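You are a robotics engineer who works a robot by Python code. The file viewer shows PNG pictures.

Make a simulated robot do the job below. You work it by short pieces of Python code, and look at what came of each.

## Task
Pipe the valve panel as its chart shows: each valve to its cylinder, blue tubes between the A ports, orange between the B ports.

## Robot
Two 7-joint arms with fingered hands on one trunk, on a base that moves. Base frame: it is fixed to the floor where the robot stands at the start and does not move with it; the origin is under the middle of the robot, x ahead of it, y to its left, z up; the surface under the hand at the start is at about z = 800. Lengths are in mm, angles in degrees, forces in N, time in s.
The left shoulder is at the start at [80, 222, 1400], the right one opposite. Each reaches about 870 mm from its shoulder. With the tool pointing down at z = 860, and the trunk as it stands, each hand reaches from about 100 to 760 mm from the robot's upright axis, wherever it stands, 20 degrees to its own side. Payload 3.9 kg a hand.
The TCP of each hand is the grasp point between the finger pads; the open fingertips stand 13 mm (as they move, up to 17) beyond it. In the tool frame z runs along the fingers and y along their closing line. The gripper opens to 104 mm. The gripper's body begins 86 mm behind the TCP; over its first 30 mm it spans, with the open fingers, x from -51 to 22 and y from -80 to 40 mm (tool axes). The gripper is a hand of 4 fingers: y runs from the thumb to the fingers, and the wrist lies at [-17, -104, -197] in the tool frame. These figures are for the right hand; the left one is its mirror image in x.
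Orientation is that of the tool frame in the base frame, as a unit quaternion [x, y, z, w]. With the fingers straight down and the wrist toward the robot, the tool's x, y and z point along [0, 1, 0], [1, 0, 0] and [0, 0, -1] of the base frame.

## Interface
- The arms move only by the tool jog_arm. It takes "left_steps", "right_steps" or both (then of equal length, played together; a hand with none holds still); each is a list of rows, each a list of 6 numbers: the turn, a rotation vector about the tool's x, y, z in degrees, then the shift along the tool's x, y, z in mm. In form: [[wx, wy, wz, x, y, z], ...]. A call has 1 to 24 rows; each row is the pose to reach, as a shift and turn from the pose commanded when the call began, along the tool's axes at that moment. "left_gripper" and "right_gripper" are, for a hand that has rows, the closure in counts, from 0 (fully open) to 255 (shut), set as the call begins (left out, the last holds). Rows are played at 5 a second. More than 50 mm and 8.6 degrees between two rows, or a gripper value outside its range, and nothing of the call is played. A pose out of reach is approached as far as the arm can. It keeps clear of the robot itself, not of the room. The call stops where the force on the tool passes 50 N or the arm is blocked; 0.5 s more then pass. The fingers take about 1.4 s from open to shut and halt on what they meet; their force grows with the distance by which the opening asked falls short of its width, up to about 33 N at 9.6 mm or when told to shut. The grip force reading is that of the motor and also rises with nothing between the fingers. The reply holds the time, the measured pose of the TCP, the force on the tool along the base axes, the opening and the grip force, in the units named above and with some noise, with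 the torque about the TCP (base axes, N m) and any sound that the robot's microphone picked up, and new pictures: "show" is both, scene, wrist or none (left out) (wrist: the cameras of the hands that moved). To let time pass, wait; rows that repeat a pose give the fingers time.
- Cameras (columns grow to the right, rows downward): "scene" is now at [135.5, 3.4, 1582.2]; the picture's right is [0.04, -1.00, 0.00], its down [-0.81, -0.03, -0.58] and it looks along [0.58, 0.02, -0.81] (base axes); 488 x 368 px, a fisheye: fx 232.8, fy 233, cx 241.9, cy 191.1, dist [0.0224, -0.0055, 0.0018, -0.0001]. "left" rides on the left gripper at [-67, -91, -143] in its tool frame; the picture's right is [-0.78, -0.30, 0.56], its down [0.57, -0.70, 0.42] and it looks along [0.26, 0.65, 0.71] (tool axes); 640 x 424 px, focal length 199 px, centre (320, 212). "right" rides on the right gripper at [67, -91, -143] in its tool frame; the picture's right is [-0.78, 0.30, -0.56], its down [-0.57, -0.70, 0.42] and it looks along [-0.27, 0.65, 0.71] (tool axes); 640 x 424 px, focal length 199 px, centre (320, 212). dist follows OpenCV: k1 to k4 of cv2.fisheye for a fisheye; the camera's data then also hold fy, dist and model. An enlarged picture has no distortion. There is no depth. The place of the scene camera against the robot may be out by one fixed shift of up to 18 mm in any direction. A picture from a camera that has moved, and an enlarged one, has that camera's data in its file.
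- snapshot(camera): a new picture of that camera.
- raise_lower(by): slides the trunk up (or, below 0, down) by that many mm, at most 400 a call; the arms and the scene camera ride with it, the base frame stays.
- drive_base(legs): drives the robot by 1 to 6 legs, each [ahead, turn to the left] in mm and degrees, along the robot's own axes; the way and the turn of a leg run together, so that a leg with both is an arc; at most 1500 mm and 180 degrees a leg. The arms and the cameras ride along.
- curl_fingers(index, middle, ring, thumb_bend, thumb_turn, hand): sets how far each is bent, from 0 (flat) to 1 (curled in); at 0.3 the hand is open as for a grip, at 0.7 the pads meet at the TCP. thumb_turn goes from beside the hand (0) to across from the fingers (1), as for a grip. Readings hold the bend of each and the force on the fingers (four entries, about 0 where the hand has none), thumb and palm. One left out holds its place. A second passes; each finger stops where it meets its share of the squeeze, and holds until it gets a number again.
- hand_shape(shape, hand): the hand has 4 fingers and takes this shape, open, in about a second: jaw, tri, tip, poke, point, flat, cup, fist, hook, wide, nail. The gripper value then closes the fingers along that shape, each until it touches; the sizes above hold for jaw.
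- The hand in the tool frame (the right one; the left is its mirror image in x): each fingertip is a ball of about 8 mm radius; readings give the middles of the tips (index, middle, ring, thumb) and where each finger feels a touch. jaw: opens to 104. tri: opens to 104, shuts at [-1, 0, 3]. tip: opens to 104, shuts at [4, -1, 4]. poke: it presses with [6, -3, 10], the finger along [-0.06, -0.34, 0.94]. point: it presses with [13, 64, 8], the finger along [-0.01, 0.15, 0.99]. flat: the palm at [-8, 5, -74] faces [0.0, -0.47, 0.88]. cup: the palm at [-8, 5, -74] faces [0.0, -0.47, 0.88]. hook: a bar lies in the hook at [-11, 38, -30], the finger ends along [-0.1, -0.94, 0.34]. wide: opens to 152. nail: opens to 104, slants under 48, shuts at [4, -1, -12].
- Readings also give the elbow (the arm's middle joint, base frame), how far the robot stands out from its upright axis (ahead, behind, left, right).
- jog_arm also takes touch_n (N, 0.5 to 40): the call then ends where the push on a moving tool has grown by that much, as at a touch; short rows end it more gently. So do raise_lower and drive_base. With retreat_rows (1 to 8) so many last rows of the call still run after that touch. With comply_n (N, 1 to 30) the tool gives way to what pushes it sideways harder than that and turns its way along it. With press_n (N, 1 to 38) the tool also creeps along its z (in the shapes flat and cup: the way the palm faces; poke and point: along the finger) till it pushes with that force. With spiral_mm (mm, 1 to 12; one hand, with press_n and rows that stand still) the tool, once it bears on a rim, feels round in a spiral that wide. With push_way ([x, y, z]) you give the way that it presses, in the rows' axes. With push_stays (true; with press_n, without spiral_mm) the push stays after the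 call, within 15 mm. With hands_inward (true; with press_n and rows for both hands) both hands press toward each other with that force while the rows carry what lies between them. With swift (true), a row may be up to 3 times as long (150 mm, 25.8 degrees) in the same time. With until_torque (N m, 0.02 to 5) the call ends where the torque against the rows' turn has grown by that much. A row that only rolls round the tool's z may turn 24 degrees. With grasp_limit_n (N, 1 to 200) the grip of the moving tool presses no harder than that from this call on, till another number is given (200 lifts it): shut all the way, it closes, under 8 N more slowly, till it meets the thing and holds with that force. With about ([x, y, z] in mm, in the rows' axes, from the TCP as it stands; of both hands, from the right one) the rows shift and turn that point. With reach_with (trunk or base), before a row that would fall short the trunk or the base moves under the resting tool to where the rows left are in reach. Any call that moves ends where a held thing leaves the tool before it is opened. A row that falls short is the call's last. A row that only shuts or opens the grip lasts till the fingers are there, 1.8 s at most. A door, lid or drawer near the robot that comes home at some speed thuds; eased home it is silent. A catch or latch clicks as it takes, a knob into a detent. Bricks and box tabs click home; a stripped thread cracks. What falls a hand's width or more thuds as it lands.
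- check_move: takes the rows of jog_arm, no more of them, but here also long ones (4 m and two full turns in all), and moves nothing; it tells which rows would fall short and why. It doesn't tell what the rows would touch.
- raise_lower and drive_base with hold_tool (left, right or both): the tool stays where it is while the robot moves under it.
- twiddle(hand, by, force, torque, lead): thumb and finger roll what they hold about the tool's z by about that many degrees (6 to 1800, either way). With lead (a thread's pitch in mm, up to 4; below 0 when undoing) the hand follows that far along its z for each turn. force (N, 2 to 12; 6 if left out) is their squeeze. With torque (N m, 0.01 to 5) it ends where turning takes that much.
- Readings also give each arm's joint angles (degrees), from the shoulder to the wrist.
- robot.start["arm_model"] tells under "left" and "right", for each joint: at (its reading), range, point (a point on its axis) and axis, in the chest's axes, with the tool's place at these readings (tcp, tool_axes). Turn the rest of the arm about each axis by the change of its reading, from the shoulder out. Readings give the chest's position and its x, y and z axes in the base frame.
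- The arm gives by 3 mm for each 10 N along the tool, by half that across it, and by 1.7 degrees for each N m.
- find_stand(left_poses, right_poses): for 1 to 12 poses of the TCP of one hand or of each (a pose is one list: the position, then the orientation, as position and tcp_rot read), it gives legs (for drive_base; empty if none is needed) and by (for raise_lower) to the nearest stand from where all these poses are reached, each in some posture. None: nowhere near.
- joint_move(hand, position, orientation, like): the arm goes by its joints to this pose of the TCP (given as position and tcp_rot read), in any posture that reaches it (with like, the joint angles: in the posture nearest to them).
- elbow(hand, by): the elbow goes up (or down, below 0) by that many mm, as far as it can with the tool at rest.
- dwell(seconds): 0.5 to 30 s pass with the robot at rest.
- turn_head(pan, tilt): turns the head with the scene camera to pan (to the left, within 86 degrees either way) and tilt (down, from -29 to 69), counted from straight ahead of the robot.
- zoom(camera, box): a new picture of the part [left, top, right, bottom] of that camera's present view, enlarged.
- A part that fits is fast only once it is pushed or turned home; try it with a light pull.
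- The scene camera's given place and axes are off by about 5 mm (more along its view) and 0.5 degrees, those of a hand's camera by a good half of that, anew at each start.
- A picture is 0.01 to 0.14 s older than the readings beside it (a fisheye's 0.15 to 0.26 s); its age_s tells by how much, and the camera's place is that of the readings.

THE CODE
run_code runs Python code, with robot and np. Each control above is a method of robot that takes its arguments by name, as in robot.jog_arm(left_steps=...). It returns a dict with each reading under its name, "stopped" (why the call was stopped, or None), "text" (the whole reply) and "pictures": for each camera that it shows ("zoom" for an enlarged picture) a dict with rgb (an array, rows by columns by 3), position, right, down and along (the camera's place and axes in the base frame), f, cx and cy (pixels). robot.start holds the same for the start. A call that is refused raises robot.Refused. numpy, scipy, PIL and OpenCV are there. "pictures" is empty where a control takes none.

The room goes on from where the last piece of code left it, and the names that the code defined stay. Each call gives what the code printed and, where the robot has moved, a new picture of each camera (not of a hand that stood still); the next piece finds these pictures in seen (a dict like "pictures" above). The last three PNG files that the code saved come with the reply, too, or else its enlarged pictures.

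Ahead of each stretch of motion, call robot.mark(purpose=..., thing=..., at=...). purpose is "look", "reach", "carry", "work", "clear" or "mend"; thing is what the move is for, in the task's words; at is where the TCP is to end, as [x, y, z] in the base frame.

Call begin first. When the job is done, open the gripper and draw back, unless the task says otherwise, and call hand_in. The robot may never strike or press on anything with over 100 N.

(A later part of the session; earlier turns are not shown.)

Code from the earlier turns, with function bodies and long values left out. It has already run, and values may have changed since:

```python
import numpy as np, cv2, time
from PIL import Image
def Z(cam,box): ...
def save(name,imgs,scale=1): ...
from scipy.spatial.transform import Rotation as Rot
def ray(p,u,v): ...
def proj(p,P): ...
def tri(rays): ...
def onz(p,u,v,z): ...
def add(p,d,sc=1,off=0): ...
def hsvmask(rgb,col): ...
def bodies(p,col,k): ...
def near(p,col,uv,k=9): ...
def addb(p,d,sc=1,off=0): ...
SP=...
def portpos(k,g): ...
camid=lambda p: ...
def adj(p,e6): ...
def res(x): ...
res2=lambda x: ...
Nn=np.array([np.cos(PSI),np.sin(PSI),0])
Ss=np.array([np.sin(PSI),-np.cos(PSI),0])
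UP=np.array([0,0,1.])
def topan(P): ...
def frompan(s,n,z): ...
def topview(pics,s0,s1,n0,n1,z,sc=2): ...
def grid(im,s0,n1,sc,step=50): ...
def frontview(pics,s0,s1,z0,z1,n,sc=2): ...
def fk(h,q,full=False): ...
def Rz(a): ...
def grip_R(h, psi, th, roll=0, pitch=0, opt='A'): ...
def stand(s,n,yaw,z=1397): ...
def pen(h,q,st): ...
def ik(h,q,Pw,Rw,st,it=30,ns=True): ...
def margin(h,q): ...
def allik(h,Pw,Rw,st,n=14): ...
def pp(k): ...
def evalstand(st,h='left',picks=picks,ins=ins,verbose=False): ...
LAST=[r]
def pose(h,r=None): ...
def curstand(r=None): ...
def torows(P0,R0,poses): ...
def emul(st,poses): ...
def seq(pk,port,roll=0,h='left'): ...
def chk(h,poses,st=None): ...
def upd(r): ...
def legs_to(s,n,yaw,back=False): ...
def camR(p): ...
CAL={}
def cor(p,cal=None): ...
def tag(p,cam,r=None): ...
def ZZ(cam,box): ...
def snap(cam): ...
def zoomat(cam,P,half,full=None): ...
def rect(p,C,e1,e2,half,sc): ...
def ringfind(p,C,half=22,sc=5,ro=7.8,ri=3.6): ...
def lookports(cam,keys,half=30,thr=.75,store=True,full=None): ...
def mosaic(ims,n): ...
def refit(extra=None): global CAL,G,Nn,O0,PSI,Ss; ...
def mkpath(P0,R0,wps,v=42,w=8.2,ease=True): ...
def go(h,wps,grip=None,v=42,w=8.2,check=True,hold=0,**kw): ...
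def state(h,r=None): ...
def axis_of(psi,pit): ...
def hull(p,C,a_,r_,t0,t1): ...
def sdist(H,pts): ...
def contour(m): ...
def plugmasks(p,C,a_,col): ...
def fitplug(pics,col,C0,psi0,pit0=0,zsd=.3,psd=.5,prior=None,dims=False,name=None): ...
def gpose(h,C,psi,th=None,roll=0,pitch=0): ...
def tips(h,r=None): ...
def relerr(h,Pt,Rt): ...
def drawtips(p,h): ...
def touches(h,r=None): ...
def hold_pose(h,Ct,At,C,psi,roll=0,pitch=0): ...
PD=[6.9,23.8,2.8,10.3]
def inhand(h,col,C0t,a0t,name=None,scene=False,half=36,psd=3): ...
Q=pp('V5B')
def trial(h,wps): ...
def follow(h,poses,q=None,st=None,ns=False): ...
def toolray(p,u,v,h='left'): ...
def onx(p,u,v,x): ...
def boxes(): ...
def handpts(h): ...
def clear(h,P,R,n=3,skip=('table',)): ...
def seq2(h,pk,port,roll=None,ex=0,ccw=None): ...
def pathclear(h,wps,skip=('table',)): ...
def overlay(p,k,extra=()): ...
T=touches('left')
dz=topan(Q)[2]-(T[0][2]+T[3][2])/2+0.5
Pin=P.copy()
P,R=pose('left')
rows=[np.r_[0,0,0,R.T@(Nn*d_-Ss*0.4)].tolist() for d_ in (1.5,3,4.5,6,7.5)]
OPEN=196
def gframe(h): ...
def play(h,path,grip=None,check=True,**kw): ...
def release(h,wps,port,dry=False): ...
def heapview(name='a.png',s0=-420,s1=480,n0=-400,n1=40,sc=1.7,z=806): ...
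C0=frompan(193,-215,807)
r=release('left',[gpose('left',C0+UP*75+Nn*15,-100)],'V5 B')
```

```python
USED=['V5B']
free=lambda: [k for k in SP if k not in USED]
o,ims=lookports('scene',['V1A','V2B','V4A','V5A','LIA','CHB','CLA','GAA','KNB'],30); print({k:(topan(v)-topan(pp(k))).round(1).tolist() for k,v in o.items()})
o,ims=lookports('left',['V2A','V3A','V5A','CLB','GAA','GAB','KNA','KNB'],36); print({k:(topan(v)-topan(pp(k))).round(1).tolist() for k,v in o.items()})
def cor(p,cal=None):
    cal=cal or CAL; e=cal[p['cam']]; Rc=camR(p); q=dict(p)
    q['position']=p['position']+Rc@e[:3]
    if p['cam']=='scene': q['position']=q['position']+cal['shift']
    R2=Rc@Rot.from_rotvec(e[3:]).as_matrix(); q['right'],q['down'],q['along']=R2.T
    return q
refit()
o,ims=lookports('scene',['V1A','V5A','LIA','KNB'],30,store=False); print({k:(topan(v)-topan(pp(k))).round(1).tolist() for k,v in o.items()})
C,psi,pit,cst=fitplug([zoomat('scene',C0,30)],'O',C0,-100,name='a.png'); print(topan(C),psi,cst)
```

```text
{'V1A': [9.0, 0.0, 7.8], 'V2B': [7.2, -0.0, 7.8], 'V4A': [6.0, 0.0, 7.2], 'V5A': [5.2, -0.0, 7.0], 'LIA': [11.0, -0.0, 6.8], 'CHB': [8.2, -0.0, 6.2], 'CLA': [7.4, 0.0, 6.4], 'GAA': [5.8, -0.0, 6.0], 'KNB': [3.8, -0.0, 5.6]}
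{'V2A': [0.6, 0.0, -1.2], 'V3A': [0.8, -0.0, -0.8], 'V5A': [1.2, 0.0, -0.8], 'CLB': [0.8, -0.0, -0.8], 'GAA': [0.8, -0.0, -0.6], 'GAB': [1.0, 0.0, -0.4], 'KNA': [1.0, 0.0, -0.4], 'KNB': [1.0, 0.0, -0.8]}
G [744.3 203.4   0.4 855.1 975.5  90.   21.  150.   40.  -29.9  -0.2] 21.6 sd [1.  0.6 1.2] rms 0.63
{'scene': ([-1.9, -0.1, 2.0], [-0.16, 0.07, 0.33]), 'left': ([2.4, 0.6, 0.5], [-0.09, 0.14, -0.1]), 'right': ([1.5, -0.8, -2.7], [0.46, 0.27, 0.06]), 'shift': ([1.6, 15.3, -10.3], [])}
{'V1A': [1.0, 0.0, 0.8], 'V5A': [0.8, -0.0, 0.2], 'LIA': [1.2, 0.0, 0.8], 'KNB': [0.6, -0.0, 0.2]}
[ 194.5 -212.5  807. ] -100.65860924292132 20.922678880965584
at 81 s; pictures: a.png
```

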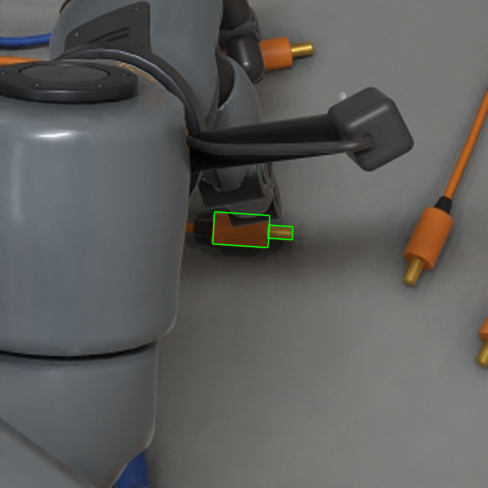

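```python
BACK=6.5
def pick_approach(h,col,C,psi,thing,via=(),side=0):
    robot.mark(purpose='reach',thing=thing,at=C.tolist())
    a_=axis_of(psi,0); Cg=C-a_*BACK; dz=C[2]-807
    r=go(h,list(via)+[gpose(h,np.r_[Cg[:2],832+dz],psi),gpose(h,np.r_[Cg[:2],814+dz],psi)],grip=OPEN,v=35)
    C2,psi2,pit,cst=fitplug([zoomat(h,C,36)],col,C,psi,name='a.png'); print('plug',topan(C2),round(psi2,1),round(cst,1))
    return C2,psi2
def pick_close(h,col,C,psi,lim=8):
    a_=axis_of(psi,0); Cg=C-a_*BACK
    P,R=gpose(h,np.r_[Cg[:2],811],psi)
    r=play(h,[(P,R),(P-UP*2,R),(P-UP*4,R),(P-UP*6,R)],check=False,touch_n=2.5)
    print('down',[topan(t).round(1).tolist() for t in tips(h)[[0,3]]],touches(h),LAST[0][h+'_finger forces'])
    P,R=pose(h)
    r=upd(robot.jog_arm(**{h+'_steps':[[0]*6]*2,h+'_gripper':255},grasp_limit_n=lim,press_n=3,push_way=(R.T@-UP).tolist())); state(h); print(touches(h))
    P,R=pose(h); C2,psi2,pit,cst=fitplug([zoomat(h,C,36)],col,np.r_[C[:2],807.3],psi,name='b.png'); print('plug',topan(C2),round(psi2,1),round(cst,1))
    Ct=R.T@(C2-P); At=R.T@axis_of(psi2,0); print(Ct,At.round(3).tolist())
    return Ct,At,C2,psi2
C,psi=pick_approach('left','O',C,psi,'orange tube plug for V4 B'); state('left')
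Ct,At,C,psi=pick_close('left','O',C,psi)
```

```text
plug [ 193.1 -214.1  807. ] -100.5 15.8
t 82.0 tcp [ 186.6 -211.5  805. ] F(s,n,z) [-0.3 -0.4  8.8] w 25.4 gf 0.0 ff [8.0, 0.0, 0.1, 0.0, 0.2, 0.1]
  tips [[-8.9, 18.9, -11.5], [11.1, -3.8, -45.8], [30.8, -6.9, -54.4], [-1.3, -21.2, -12.9]] q [-21  34 -43  99 -35 -49 124] elbow [-190.5 -396.8 1139.1]
  | left joints allow a turn about the tool's z of: [40.0, -120.0]
STOPPED: stopped in row 1 (left hand): the force on the tool changed by as much as was asked; the commanded pose now lies on the row's line, as far along as the tool got
down [[189.8, -191.1, 818.4], [185.8, -231.6, 819.1]] [[188.8, -175.8, 813.2], None, None, None] [3.7, 0.0, 0.1, 0.0, 0.0, 0.1]
t 85.2 tcp [ 188.  -212.   802.4] F(s,n,z) [-0.7 -0.5  5.3] w 6.0 gf 8.1 ff [8.4, 0.0, 0.1, 0.1, 8.9, 0.0]
  tips [[-7.9, 7.5, -11.9], [10.2, -3.6, -55.3], [29.8, -5.9, -63.1], [-0.1, -15.6, -12.9]] q [-21  34 -43  99 -34 -49 123] elbow [-190.4 -398.2 1142.6]
  | left joints allow a turn about the tool's z of: [40.0, -120.0]
[[189.5, -208.1, 807.7], None, None, [183.3, -221.6, 806.4]]
plug [ 192.5 -215.3  807.3] -99.8 21.3
[-5.6 -4.1 -2.7] [-0.888, -0.259, 0.381]
at 85 s; pictures: scene, left, a.png, b.png
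```

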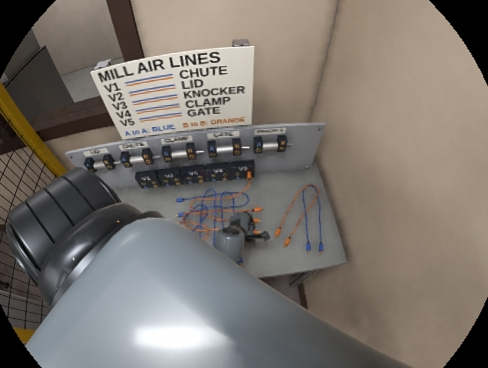

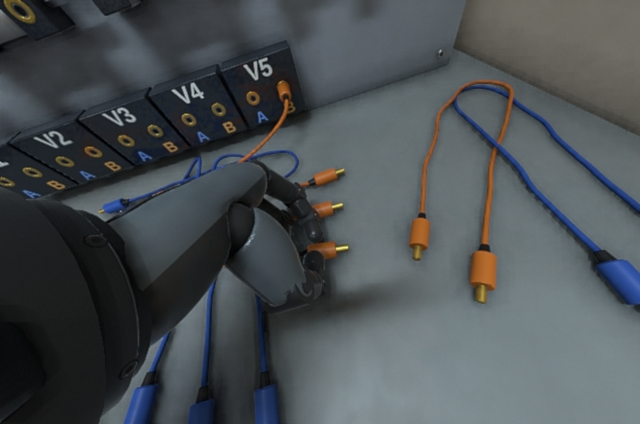

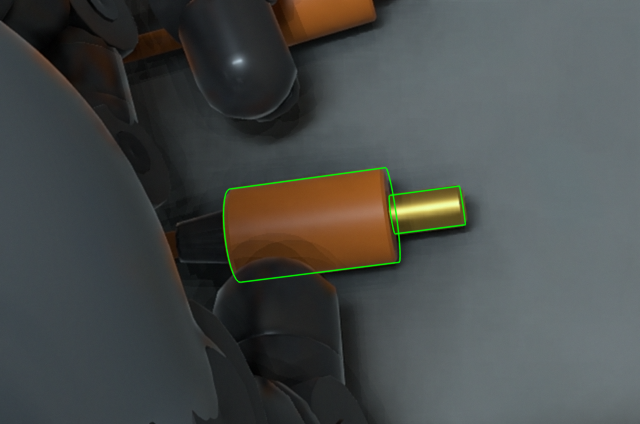

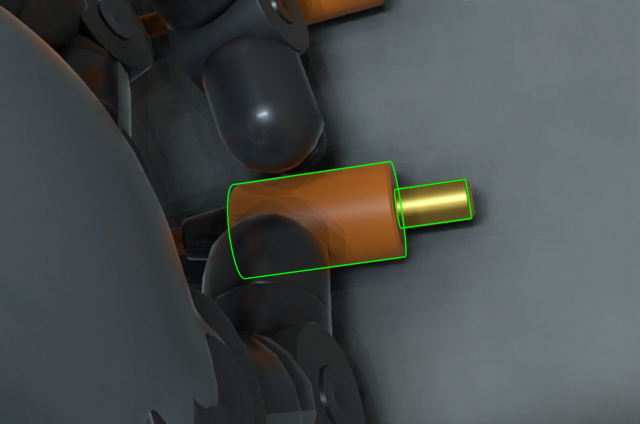

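```python
def lat(h,psi): return np.cross(UP,axis_of(psi,0))*(1 if h=='left' else -1)   # toward the index side
robot.mark(purpose='mend',thing='orange tube plug for V4 B',at=C.tolist())
P,R=pose('left'); Cg=C-axis_of(psi,0)*BACK+lat('left',psi)*-5
P1,R1=gpose('left',np.r_[Cg[:2],817.5],psi)
r=play('left',[(P+UP*1,R),((P+P1)/2+UP,R1),(P1,R1)],grip=OPEN,check=False); state('left')
def descend(h,C,psi,side,z0=811.5,zt=807):
    Cg=C-axis_of(psi,0)*BACK+lat(h,psi)*side; P,R=gpose(h,np.r_[Cg[:2],z0+zt-807],psi); z=pose(h)[0][2]
    pre=[(P+UP*d_,R) for d_ in np.arange(z-P[2]-3,1,-3)]
    r=play(h,pre+[(P,R),(P-UP*2,R),(P-UP*4,R),(P-UP*6,R)],check=False,touch_n=3)
    T=tips(h); print('down',[topan(t).round(1).tolist() for t in T[[0,3]]],touches(h),LAST[0][h+'_finger forces'],'lat',((T[[0,3]]-C)@lat(h,psi)).round(1))
    return max(T[0][2],T[3][2])
def shut(h,col,C,psi,lim=8,zc=807.3):
    P,R=pose(h)
    r=upd(robot.jog_arm(**{h+'_steps':[[0]*6]*2,h+'_gripper':255},grasp_limit_n=lim,press_n=3,push_way=(R.T@-UP).tolist())); state(h); print(touches(h))
    P,R=pose(h); C2,psi2,pit,cst=fitplug([zoomat(h,C,36)],col,np.r_[C[:2],zc],psi,name='b.png'); print('plug',topan(C2),round(psi2,1),round(cst,1))
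    Ct=R.T@(C2-P); At=R.T@axis_of(psi2,0); print(Ct,At.round(3).tolist())
    return Ct,At,C2,psi2
zt=descend('left',C,psi,-5)
if zt<810.5: Ct,At,C,psi=shut('left','O',C,psi)
else: save('b.png',[zoomat('left',C,60)])
```

```text
t 88.0 tcp [ 185.5 -217.2  803.5] F(s,n,z) [0.4 0.2 1.2] w 25.1 gf 0.0 ff [0.0, 0.1, 0.1, 0.0, 0.1, 0.1]
  tips [[-8.8, 18.6, -12.2], [10.7, -4.1, -45.8], [29.9, -6.0, -53.8], [0.2, -21.1, -13.4]] q [-22  33 -43 100 -35 -50 123] elbow [-188.4 -401.2 1138.1]
  | left joints allow a turn about the tool's z of: [40.0, -110.0]
STOPPED: stopped in row 5 (left hand): the force on the tool changed by as much as was asked; the commanded pose now lies on the row's line, as far along as the tool got
down [[186.5, -200.4, 809.2], [181.9, -240.8, 810.1]] [None, None, None, [179.6, -234.5, 799.8]] [0.0, 0.0, 0.0, 0.0, 1.8, 0.0] lat [ 13.8 -26.9]
t 91.8 tcp [ 184.7 -220.7  795.9] F(s,n,z) [ 0.5 -2.   3.5] w 7.6 gf 8.8 ff [6.9, 0.0, 0.0, 0.0, 10.5, 0.1]
  tips [[-7.8, 8.0, -11.9], [11.4, -2.2, -55.4], [30.3, -4.4, -63.0], [0.4, -14.4, -13.9]] q [-22  32 -43  98 -36 -49 124] elbow [-187.7 -404.3 1138.1]
  | left joints allow a turn about the tool's z of: [40.0, -110.0]
[[185.2, -216.2, 808.1], None, None, [183.3, -228.9, 805.5]]
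plug [ 191.9 -222.8  807.3] -107.8 18.1
[-10.6  -3.7  -7.8] [-0.842, -0.401, 0.362]
at 92 s; pictures: scene, left, b.png
```

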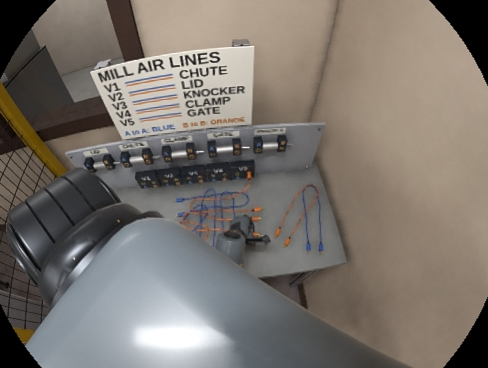

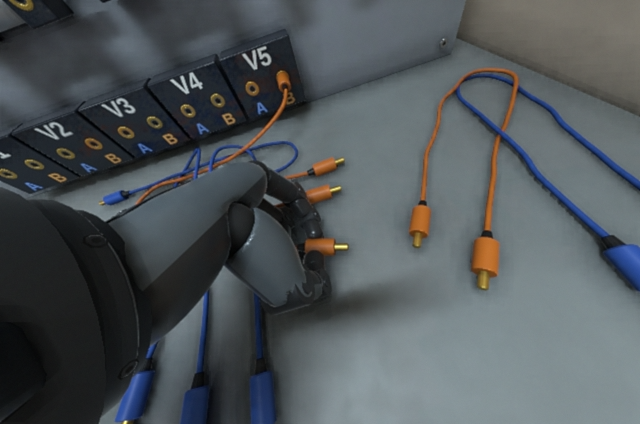

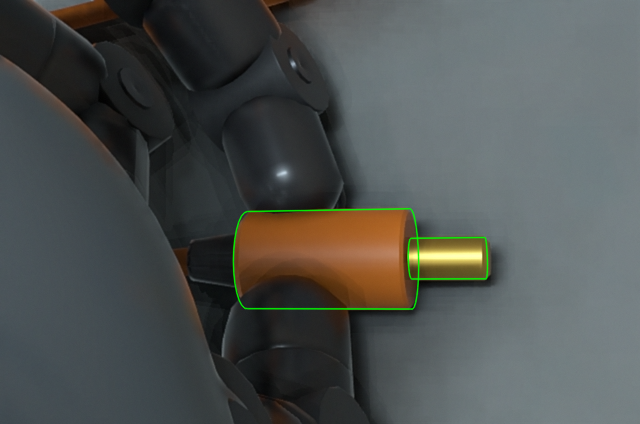

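```python
Q=pp('V4B'); robot.mark(purpose='carry',thing='orange tube plug to V4 B',at=(Q-Nn*18).tolist())
P,R=pose('left')
r=go('left',[(P+UP*16,R),hold_pose('left',Ct,At,frompan(178,-190,862),-95,-32)],v=22); state('left'); print(r.get('left_touch'))
P,R=pose('left'); C0=P+R@Ct; a0=R@At; psi0=np.degrees(np.arctan2(-a0@Ss,a0@Nn))
pl=zoomat('left',C0+a0*5,36); ps_=zoomat('scene',C0,30)
for nm,pics,zsd,psd in (('both',[pl,ps_],5,20),('hand',[pl],1,20),('hand0',[pl],1,.1),('scene0',[ps_],1,.1)):
    C,psi,pit,cst=fitplug(pics,'O',C0,psi0,0,zsd=zsd,psd=psd,name='a.png' if nm=='both' else None); print(nm,topan(C),round(psi,1),round(pit,1),round(cst,1))
print(topan(C0),psi0,touches('left'))
```

```text
t 93.5 tcp [ 170.  -192.2  850.1] F(s,n,z) [ 0.1  0.9 -0.9] w 6.3 gf 3.5 ff [4.7, 0.0, 0.1, 0.0, 4.7, 0.1]
  tips [[-7.8, 8.0, -11.9], [11.4, -3.4, -56.6], [29.4, -4.5, -64.3], [0.6, -15.9, -12.9]] q [-14  37 -30 113  19 -76 104] elbow [-179.1 -352.  1144. ]
  | left joints allow a turn about the tool's z of: [360.0, -80.0]
[[-6.0, 2.7, -11.5], None, None, [-1.7, -9.3, -11.0]]
both [ 178.  -188.2  863.1] -95.5 -13.3 22.4
hand [ 177.6 -188.6  860. ] -93.9 -0.9 22.2
hand0 [ 177.6 -188.6  859.9] -93.8 -0.0 22.2
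Traceback (most recent call last):
  File "code46", line 8, in <module>
    C,psi,pit,cst=fitplug(pics,'O',C0,psi0,0,zsd=zsd,psd=psd,name='a.png' if nm=='both' else None); print(nm,topan(C),round(psi,1),round(pit,1),round(cst,1))
                  ~~~~~~~^^^^^^^^^^^^^^^^^^^^^^^^^^^^^^^^^^^^^^^^^^^^^^^^^^^^^^^^^^^^^^^^^^^^^^^^^
  File "code18", line 89, in fitplug
    assert D,'plug not seen'
           ^
AssertionError: plug not seen
at 94 s; pictures: scene, left, a.png
```

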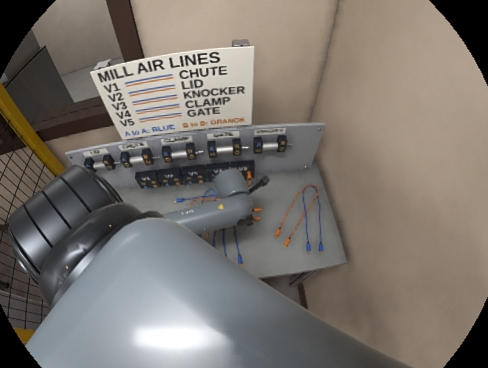

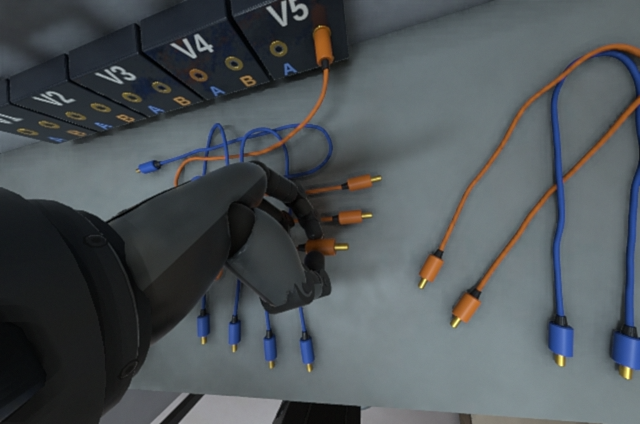

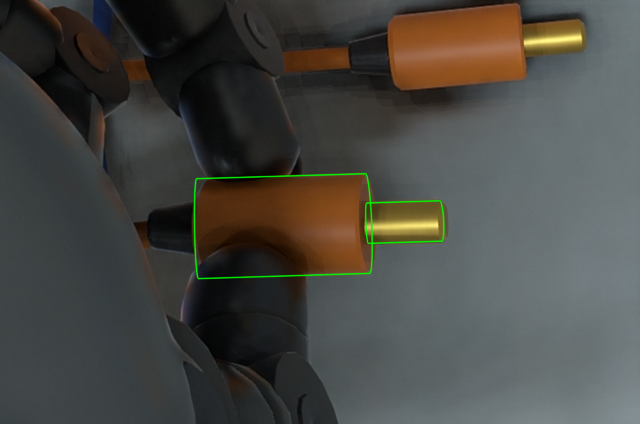

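```python
import os,glob,json
fs_=sorted(glob.glob('*_zoom.png'),key=os.path.getmtime); print(fs_[-8:])
im=Image.open(fs_[-3]); print(im.size,im.info)
crops=[]
for f_ in fs_[::-1]:
    im=Image.open(f_)
    if im.size==(640,424):
        crops.append((f_,np.array(im.convert('RGB'))))
    if len(crops)>=3: break
print([c_[0] for c_ in crops])
g_=lambda a_: np.clip(255*(a_/255.)**.7,0,255).astype(np.uint8)
save('a.png',[g_(crops[0][1][150:300,300:470]),g_(crops[1][1][185:335,345:515])],4)
```

```text
[]
Traceback (most recent call last):
  File "code47", line 4, in <module>
    im=Image.open(fs_[-3]); print(im.size,im.info)
                  ~~~^^^^
IndexError: list index out of range
at 94 s; pictures: none, as the robot has not moved
```

```python
print(os.listdir('.')[:20])
def facecue(p,col,C,a_):
    p=cor(p); v_=p['position']-C; v_-=a_*(v_@a_); v_/=np.linalg.norm(v_); l_=np.cross(v_,a_)
    t=np.arange(6,27,.05); L_=np.arange(-9,9.01,.1)
    uv=proj(p,C+t[None,:,None]*a_+L_[:,None,None]*l_).astype(np.float32)
    im=cv2.remap(p['rgb'].astype(np.float32),uv[...,0],uv[...,1],cv2.INTER_CUBIC)
    F=p['position']-(C+a_*PD[1]/2); al=np.degrees(np.arcsin(F@a_/np.linalg.norm(F)))
    return im,t,L_,al
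def cueedges(im,t,L_,col):
    s_=im.sum(2)+1; ch=im/s_[...,None]
    body=(ch[...,0]-ch[...,2]) if col=='O' else (ch[...,2]-ch[...,0])
    gold=(ch[...,1]-.5*ch[...,0]) if col=='O' else (ch[...,0]-ch[...,2])
    def edge(pr,sg,lo,hi):
        g=sg*np.gradient(cv2.GaussianBlur(pr[None].astype(np.float32),(0,0),3)[0]); g[(t<lo)|(t>hi)]=0
        i=g.argmax(); w=np.clip(g[max(0,i-10):i+11]-.5*g[i],0,None); return (t[max(0,i-10):i+11]*w).sum()/w.sum()
    side=(np.abs(L_)>3.7)&(np.abs(L_)<4.9); mid=(np.abs(L_)<1.8)
    return edge(body[side].mean(0),-1,9,16),edge(gold[mid].mean(0),1,9,16)
ims=[]
fl=snap('left')
for nm,col,C0_,ps0 in (('O4a','O',frompan(200,-173,807),-92),('O3b','O',frompan(217,-129,807),-88),('held','O',None,None)):
    if C0_ is None: z=pl; C_,ps1,pt,_=fitplug([z],col,C0,psi0,0,zsd=1,psd=.1)
    else: z=zoomat('left',C0_,36,fl); C_,ps1,pt,_=fitplug([z],col,C0_,ps0)
    im,t,L_,al=facecue(z,col,C_,axis_of(ps1,pt)); fr,ro=cueedges(im,t,L_,col); print(nm,topan(C_),round(ps1,1),'alpha',round(al,1),'front %.2f root %.2f d %.2f'%(fr,ro,fr-ro))
    ims.append(np.clip(255*(np.clip(im,0,255)/255)**.7,0,255).astype(np.uint8)[:,::2])
save('a.png',ims,2.2)
```

```text
['now.json', '.link', '.new', 'a.png', '.mark', 'c.png', '.shown', 'printed.txt', 'pics', 'b.png']
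O4a [ 201.7 -165.8  807. ] -91.6 alpha 0.7 front 11.75 root 11.70 d 0.05
O3b [ 216.2 -130.5  807. ] -85.6 alpha -3.6 front 12.11 root 12.12 d -0.01
held [ 177.6 -188.6  859.9] -93.8 alpha 8.7 front 12.80 root 11.40 d 1.40
at 94 s; pictures: a.png
```

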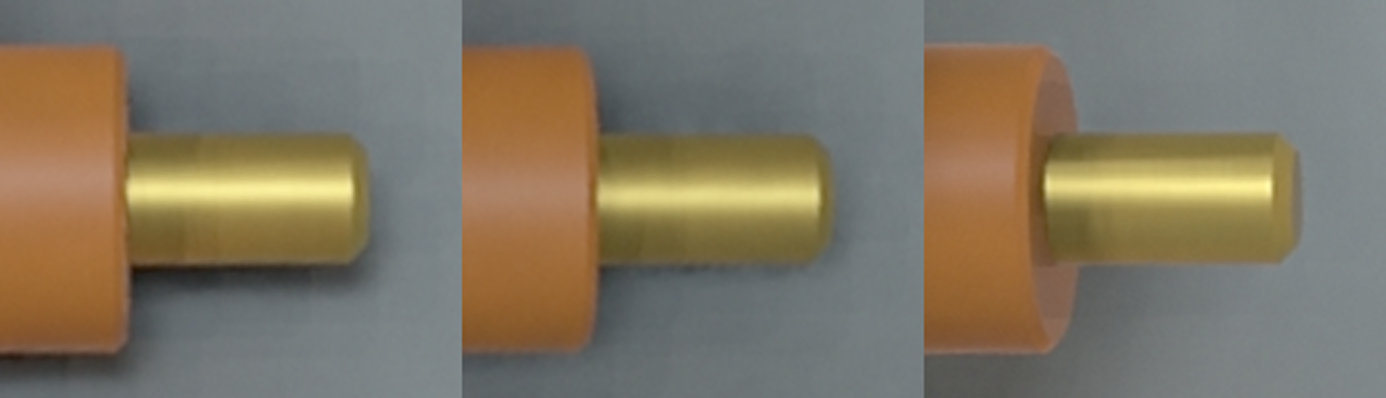

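```python
PD=[6.93,23.8,2.8,10.8]; TIPL=PD[1]/2+PD[3]
P,R=pose('left'); Wc=P+R@np.array([-69.5,-97.5,-150]); Wo=cor(fl)['position']
zs=cor(zoomat('scene',Wc,30)); a0=R@At
v_=zs['position']-Wc; v_/=np.linalg.norm(v_); e1=a0-v_*(a0@v_); e1/=np.linalg.norm(e1); e2=np.cross(v_,e1); print(a0@v_)
im=rect(zs,Wc,e1,e2,50,8); im=np.clip(255*(im/255.)**.7,0,255).astype(np.uint8)
for t in range(-50,51,10): cv2.line(im,(400+8*t,0),(400+8*t,800),(255,255,0) if t==0 else (0,160,0),1)
cv2.circle(im,(int(400+8*(Wo-Wc)@e1),int(400-8*(Wo-Wc)@e2)),4,(255,0,0),-1)
save('a.png',[im]); print((Wo-Wc)@a0)
def inhand(h,col,Ct,At,name=None,half=36):
    P,R=pose(h); C0=P+R@Ct; a0=R@At
    psi=np.degrees(np.arctan2(-a0@Ss,a0@Nn)); pit=np.degrees(np.arcsin(a0[2]))
    if h not in FULL: FULL[h]=None
    cam=dict(CAMT[h]); Pc=P+R@cam['position']; d_=R.T@(C0+a0*5-P)-cam['position']
    u=320+198.8*(d_@cam['right'])/(d_@cam['along']); v=212+198.8*(d_@cam['down'])/(d_@cam['along'])
    z=ZZ(h,[u-half*640/424,v-half,u+half*640/424,v+half]); Pc=cor(z)['position']
    T=LAST[0].get(h+'_touch'); ok=T and T[0] is not None and T[3] is not None
    mid=P+R@(np.array(T[0],float)+np.array(T[3],float))/2 if ok else C0-a0*BACK
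    alpha=lambda C,a_: np.degrees(np.arcsin((Pc-C-a_*PD[1]/2)@a_/np.linalg.norm(Pc-C-a_*PD[1]/2)))
    al=alpha(C0,a0); vv=(Pc-mid)/np.linalg.norm(Pc-mid)
    def prior(C,a_):
        d_=mid-C; d_=d_-a_*(d_@a_); return [(d_@vv)/.5,(alpha(C,a_)-al)/.3]
    C,psi,pit,cst=fitplug([z],col,C0,psi,pit,zsd=50,psd=50,prior=prior)
    im,t,L_,_=facecue(z,col,C,axis_of(psi,pit)); fr,ro=cueedges(im,t,L_,col); al0=al
    if fr-ro>.2: al=np.degrees(np.arctan((fr-ro)/7.8))
    else: al=min(al,1.)
    C,psi,pit,cst=fitplug([z],col,C,psi,pit,zsd=50,psd=50,prior=prior,name=name); a_=axis_of(psi,pit)
    print('inhand: C',topan(C),'psi %.1f pit %.1f cost %.1f'%(psi,pit,cst),'tip',topan(C+a_*TIPL),'Ct',R.T@(C-P),'d %.2f alpha %.1f (was %.1f)'%(fr-ro,al,al0),'pinch at %.1f'%((mid-C)@a_))
    return R.T@(C-P),R.T@a_
FULL={}; CAMT={}
for h in('left','right'):
    p=tag(robot.start['pictures'][h],h); P_,R_=pose(h,robot.start); p=cor(p)
    CAMT[h]={'position':R_.T@(p['position']-P_),**{k:R_.T@p[k] for k in('right','down','along')}}
t0=time.time(); Ct2,At2=inhand('left','O',Ct,At,'b.png'); print(time.time()-t0,At2.round(3).tolist())
```

```text
-0.10057369716100165
1.728202676048477
inhand: C [ 177.7 -188.4  861.7] psi -93.4 pit 1.2 cost 22.0 tip [ 200.3 -189.8  862.2] Ct [-9.7 -6.  -8.8] d 1.38 alpha 10.0 (was 8.8) pinch at -6.8
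1.4782228469848633 [-0.857, -0.389, 0.338]
at 94 s; pictures: a.png, b.png
```

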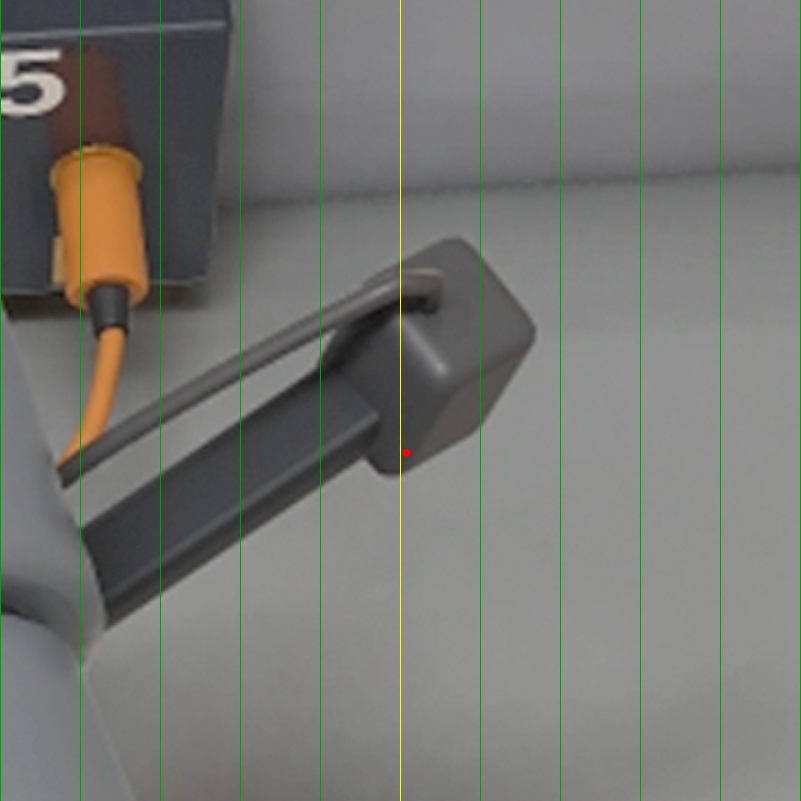

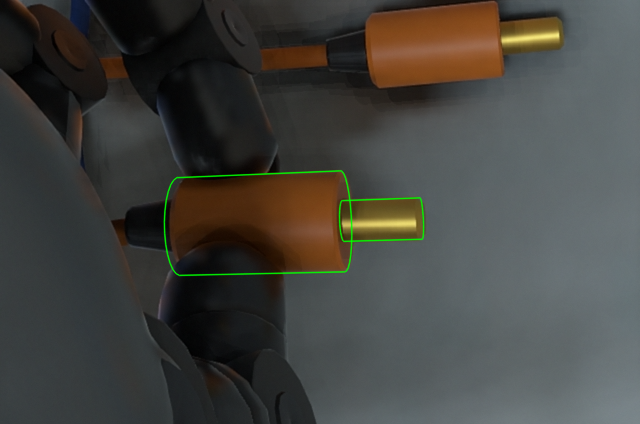

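```python
def camalpha(h,Ct,At):
    F=CAMT[h]['position']-Ct-At*PD[1]/2; return np.degrees(np.arcsin(F@At/np.linalg.norm(F)))
def tip_pose(h,Ct,At,T,roll,pitch,psi=0): return hold_pose(h,Ct,At,T-axis_of(psi,pitch)*TIPL,psi,roll,pitch)
def needpitch(h,Ct,At,port): return max(0,camalpha(h,Ct,At)-(3 if port[0]=='V' else 7))
def handpts(h):
    pts={'cam':((-71.5,-96,-149),14),'brk':((-45,-92,-150),9),'wrist':((17,-104,-197),58),'flange':((17,-75,-157),45),'palm':((10,-20,-105),30),'thb':((-5,-45,-80),22),'thip':((1,-36,-16),11),'ixmcp':((-12,38,-68),13),'ixpip':((-12,42,-32),10),'ring':((34,33,-32),10),'rmcp':((38,35,-72),13)}
    sg=np.array([1 if h=='left' else -1,1,1]); return {k:(np.array(p)*sg,r_) for k,(p,r_) in pts.items()}
_b=boxes()
for k in _b:
    if k=='board': _b[k]=(-460,460,27,40,800,1050)
def boxes():
    B=dict(_b)
    for k in USED:
        s,_,z=topan(pp(k)); B['plug'+k]=(s-6,s+6,-30,0,z-6,z+6)
    return B
Ct,At=Ct2,At2; ROLL=-28; pit=needpitch('left',Ct,At,'V4B'); print(pit)
print(clear('left',*hold_pose('left',Ct,At,Q-Nn*11,0,ROLL,pit),5))
wps=[hold_pose('left',Ct,At,frompan(135,-105,868),-45,ROLL,pit/2),tip_pose('left',Ct,At,Q-Nn*22,ROLL,pit),tip_pose('left',Ct,At,Q-Nn*5,ROLL,pit)]
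print(pathclear('left',wps))
r=go('left',wps,grip=255,grasp_limit_n=12); state('left'); print(r.get('left_touch'))
Ct,At=inhand('left','O',Ct,At,'a.png')
save('b.png',[overlay(zoomat('left',Q,50),'V4B')],1.5)
```

```text
5.832166049955278
[(1.2, 'cam', 'board'), (1.9, 'thip', 'valves'), (6.2, 'cam', 'GAA'), (13.5, 'brk', 'GAA'), (16.9, 'cam', 'GAAbar')]
(4.6, 'cam', 'GAA')
t 96.7 tcp [114.8 -33.9 840.3] F(s,n,z) [-0.1 -0.6 -0.8] w 5.7 gf 5.2 ff [5.7, 0.0, 0.0, 0.1, 5.0, 0.0]
  tips [[-7.3, 7.7, -10.4], [10.7, -1.5, -56.6], [29.5, -5.7, -62.7], [-0.5, -15.4, -12.8]] q [ -4  11  -4  91  -1 -88 167] elbow [ -58.4 -382.2 1097.1]
  | left joints allow a turn about the tool's z of: [290.0, -120.0]
[[-4.9, 4.4, -11.0], None, None, [-2.5, -8.8, -11.0]]
inhand: C [112.4 -30.4 851.3] psi -1.6 pit -2.5 cost 28.9 tip [113.1  -7.7 850.3] Ct [-6.4 -5.1 -8.5] d 0.29 alpha 2.1 (was 9.3) pinch at -4.3
at 97 s; pictures: scene, left, a.png, b.png
```

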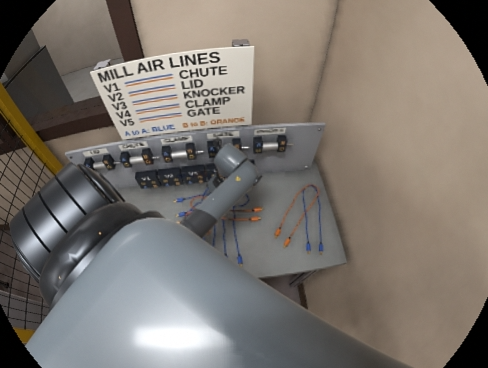

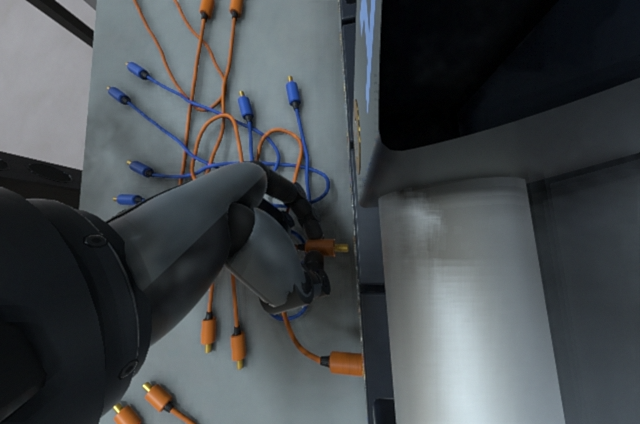

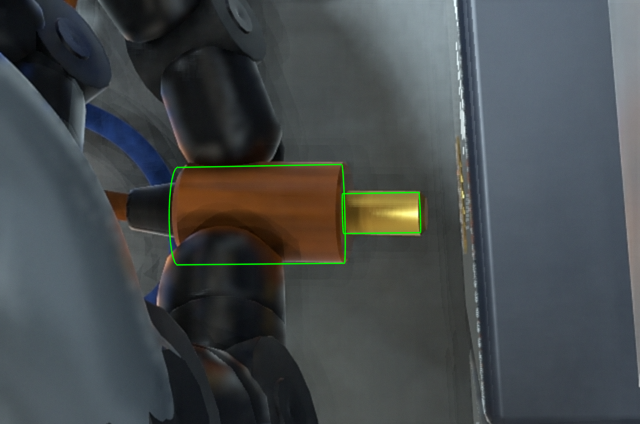

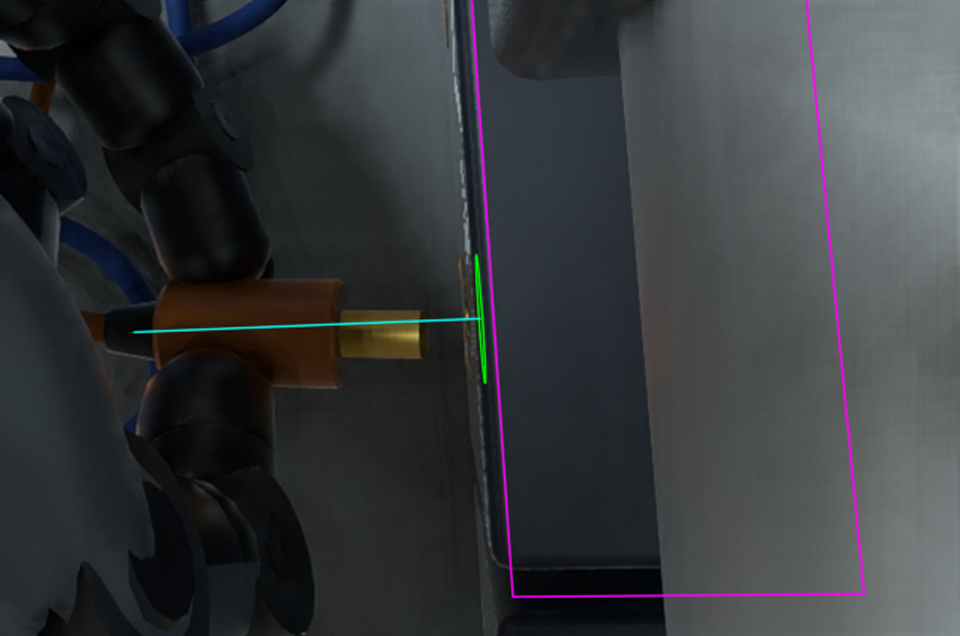

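```python
r=go('left',[tip_pose('left',Ct,At,Q-Nn*4.5,ROLL,0)],v=6,w=3); state('left'); print(r.get('left_touch'))
Ct,At=inhand('left','O',Ct,At,'a.png')
P,R=pose('left'); z=zoomat('left',Q-Nn*12,36); im,t,L_,al=facecue(z,'O',P+R@Ct,R@At)
save('c.png',[np.clip(255*(np.clip(im,0,255)/255)**.6,0,255).astype(np.uint8)[:,::2]],3)
save('b.png',[overlay(z,'V4B')],1.5)
print(clear('left',*hold_pose('left',Ct,At,Q-Nn*11,0,ROLL,0),5))
```

```text
t 97.7 tcp [113.3 -31.4 844.1] F(s,n,z) [ 0.3 -0.4  0.2] w 5.7 gf 5.4 ff [5.7, 0.1, 0.0, 0.0, 5.0, 0.0]
  tips [[-7.3, 7.7, -10.4], [10.7, -1.5, -56.6], [29.5, -5.7, -62.7], [-0.5, -15.4, -12.8]] q [ -5  11  -5  91  -4 -86 169] elbow [ -62.9 -385.8 1095.8]
  | left joints allow a turn about the tool's z of: [250.0, -50.0]
[[-5.1, 4.2, -10.7], None, None, [-2.5, -9.7, -10.3]]
inhand: C [112.5 -28.7 855.2] psi -0.7 pit -0.0 cost 26.8 tip [112.7  -6.  855.2] Ct [-5.4 -6.1 -8.1] d 0.24 alpha 1.8 (was 2.0) pinch at -3.6
[(-1.2, 'thip', 'valves'), (6.1, 'cam', 'board'), (8.4, 'cam', 'GAA'), (16.2, 'brk', 'GAA'), (19.3, 'cam', 'GAAbar')]
at 98 s; pictures: scene, left, a.png, c.png, b.png
```

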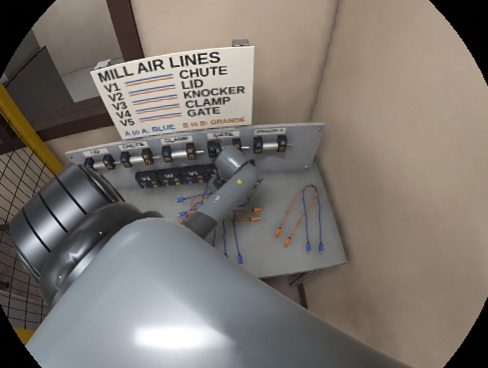

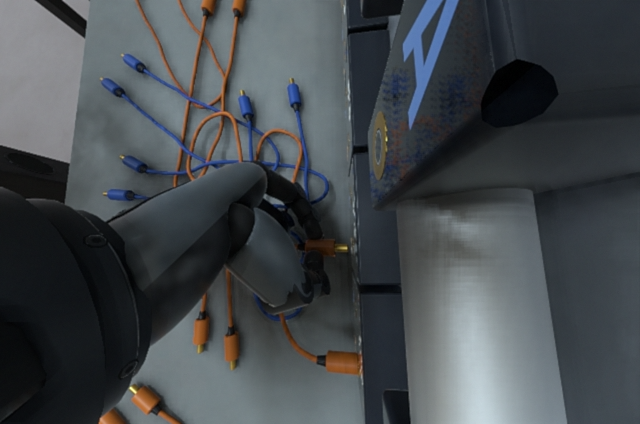

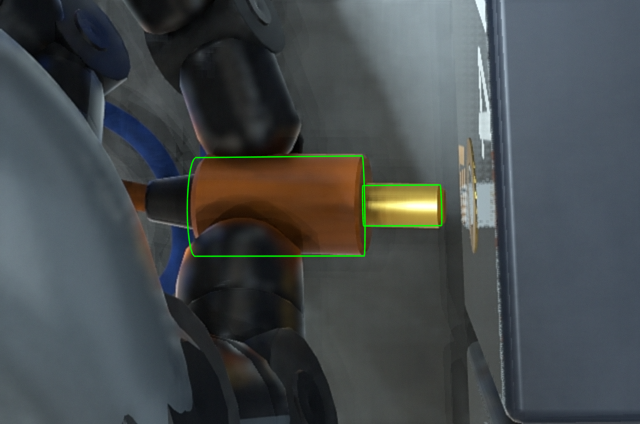

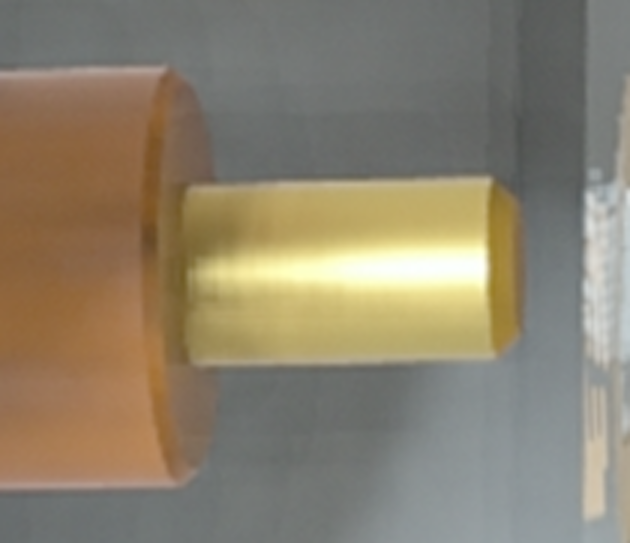

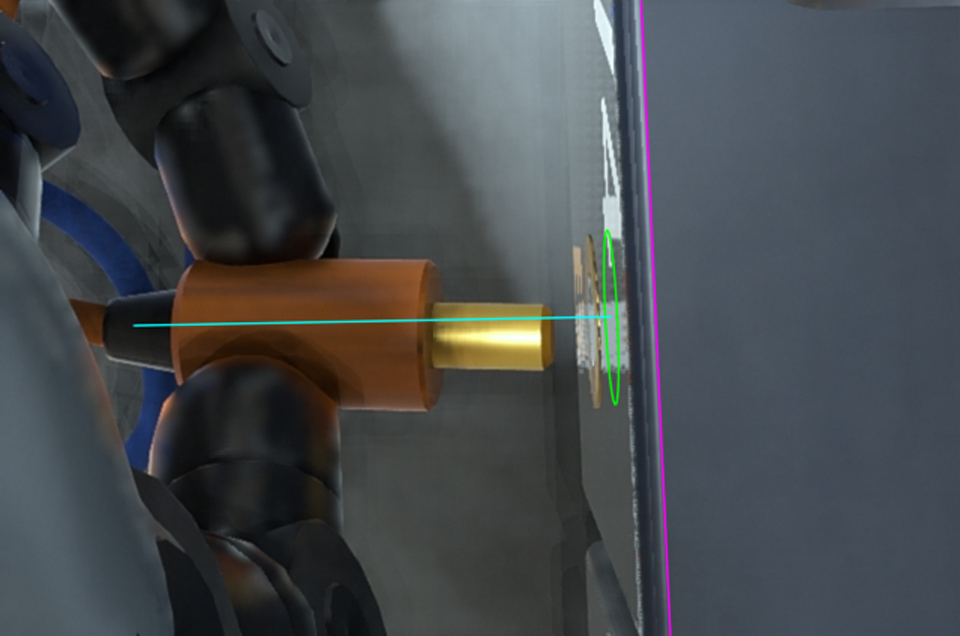

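```python
def cueedges(im,t,L_,col):
    s_=im.sum(2)+1; ch=im/s_[...,None]
    body=(ch[...,0]-ch[...,2]) if col=='O' else (ch[...,2]-ch[...,0])
    gold=(ch[...,1]-.5*ch[...,0]) if col=='O' else (ch[...,0]-ch[...,2])
    sm=lambda pr,s=2: cv2.GaussianBlur(pr[None].astype(np.float32),(0,0),s)[0]
    side=(np.abs(L_)>3.7)&(np.abs(L_)<4.9); mid=(np.abs(L_)<1.8)
    g=np.gradient(sm(np.log(im[mid][...,1 if col=='O' else 0].mean(0)+8),3)); g[(t<10)|(t>14)]=0
    i=g.argmax(); w=np.clip(g[i-8:i+9]-.5*g[i],0,None); ro=(t[i-8:i+9]*w).sum()/w.sum()
    b=sm(body[side].mean(0)); bg=np.median(b[(t>ro+2.6)&(t<ro+4)]); full=np.median(b[(t>8)&(t<10)])
    fl_=np.interp(ro+.3,t,b)
    if fl_-bg<.12*(full-bg): return ro,ro
    k=np.where((t>ro+.3)&(b<(fl_+bg)/2))[0][0]
    return t[k]-.025,ro
im,t,L_,al=facecue(z,'O',P+R@Ct,R@At); print(cueedges(im,t,L_,'O'))
im,t,L_,al=facecue(pl,'O',frompan(177.6,-188.6,859.9),axis_of(-93.8,0)); print(cueedges(im,t,L_,'O'))
Ct,At=inhand('left','O',Ct,At,'a.png')
```

```text
(np.float64(13.024999999999975), np.float64(12.303893806151494))
(np.float64(12.824999999999976), np.float64(11.478112593040915))
inhand: C [112.4 -28.6 855.5] psi -0.5 pit 5.0 cost 26.3 tip [112.6  -6.  857.5] Ct [-5.6 -6.3 -8.3] d 0.93 alpha 6.8 (was 1.8) pinch at -3.7
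at 98 s; pictures: a.png
```

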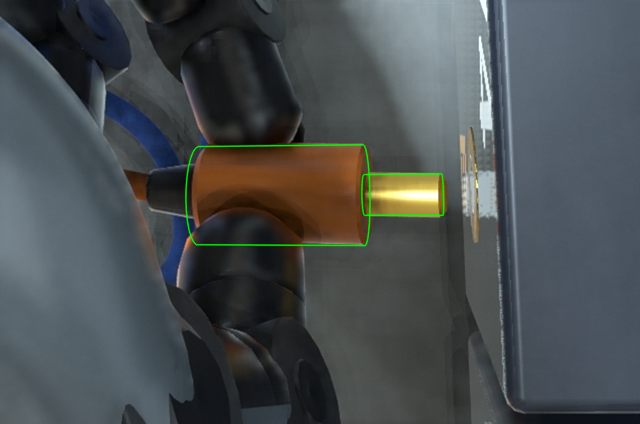

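```python
def feed(h,corr,dist,tn=4,rise=0,step=2):
    P,R=pose(h); ds=np.arange(step,dist+1e-6,step)
    rows=[np.r_[0,0,0,R.T@corr].tolist()]*(1 if np.linalg.norm(corr)>.5 else 0)+[np.r_[0,0,0,R.T@(corr+Nn*d_+UP*rise*d_/dist)].tolist() for d_ in ds]
    r=upd(robot.jog_arm(**{h+'_steps':rows,h+'_gripper':255},touch_n=tn,grasp_limit_n=20)); state(h); d_=topan(pose(h)[0])-topan(P); print('moved',d_); return d_
d_=feed('left',-Ss*1.3-UP*2.7,10)
z=zoomat('left',Q-Nn*12,36); save('b.png',[overlay(z,'V4B')],1.5)
```

```text
STOPPED: stopped in row 6 (left hand): the force on the tool changed by as much as was asked; the commanded pose now lies on the row's line, as far along as the tool got
t 99.7 tcp [112.  -24.3 840.7] F(s,n,z) [ 0.1 -0.   0.4] w 4.7 gf 15.6 ff [14.5, 0.0, 0.0, 0.0, 14.8, 0.1]
  tips [[-7.6, 7.6, -12.3], [10.7, -1.5, -56.6], [29.8, -4.9, -64.0], [2.1, -13.6, -13.1]] q [ -4  11  -4  90  -4 -86 169] elbow [ -61.1 -383.  1096.4]
  | left joints allow a turn about the tool's z of: [290.0, -50.0]
  | stopped in row 6 (left hand): the force on the tool changed by as much as was asked; the commanded pose now lies on the row's line, as far along as the tool got
moved [-1.3  7.1 -3.4]
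at 100 s; pictures: scene, left, b.png
```

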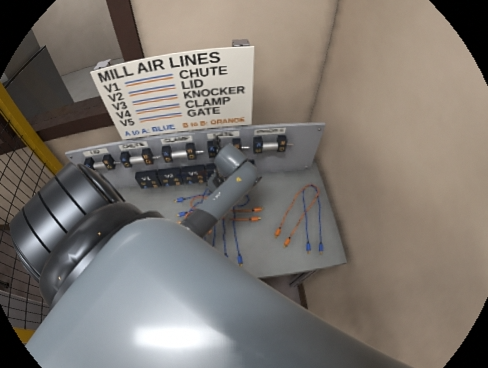

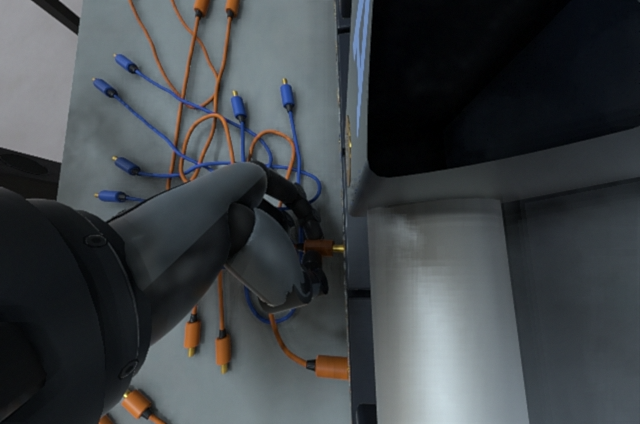

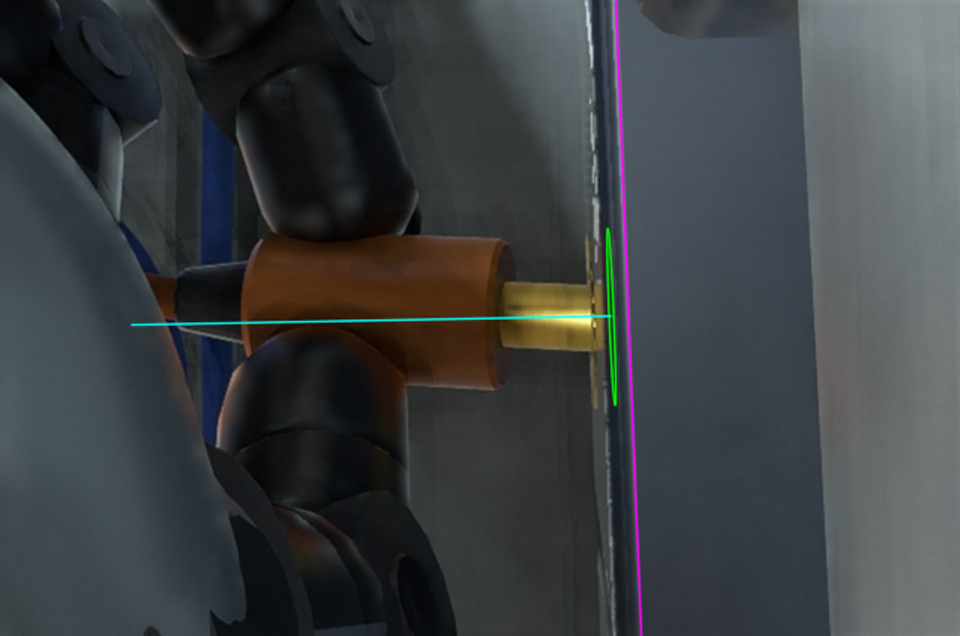

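```python
def home(h,dist,rise=0,side=0,tn=18):
    P,R=pose(h); ds=np.linspace(0,dist,int(np.ceil(dist/2))+1)[1:]
    rows=[np.r_[0,0,0,R.T@(Nn*d_+(UP*rise+Ss*side)*min(1,d_/5))].tolist() for d_ in ds]
    r=upd(robot.jog_arm(**{h+'_steps':rows},touch_n=tn)); state(h); d_=topan(pose(h)[0])-topan(P); print('moved',d_,touches(h)); return 'snap' in r['text']
ok=home('left',12,3.2,.7)
z=zoomat('left',Q-Nn*12,36); save('b.png',[overlay(z,'V4B')],1.5)
```

```text
t 101.2 tcp [111.8 -19.2 844.5] F(s,n,z) [ -1.4 -12.   -2.1] w 4.3 gf 19.9 ff [20.0, 0.0, 0.1, 0.0, 19.4, 0.0]
  tips [[-8.3, 7.9, -12.2], [11.2, -1.5, -58.1], [30.1, -3.9, -63.9], [4.4, -12.1, -13.5]] q [ -3  12  -3  88  -3 -86 168] elbow [ -55.7 -375.9 1094.6]
  | left joints allow a turn about the tool's z of: [290.0, -120.0]
moved [-0.2  5.1  3.8] [[104.0, -21.4, 851.7], None, None, [113.8, -23.0, 856.6]]
at 101 s; pictures: scene, left, b.png
```

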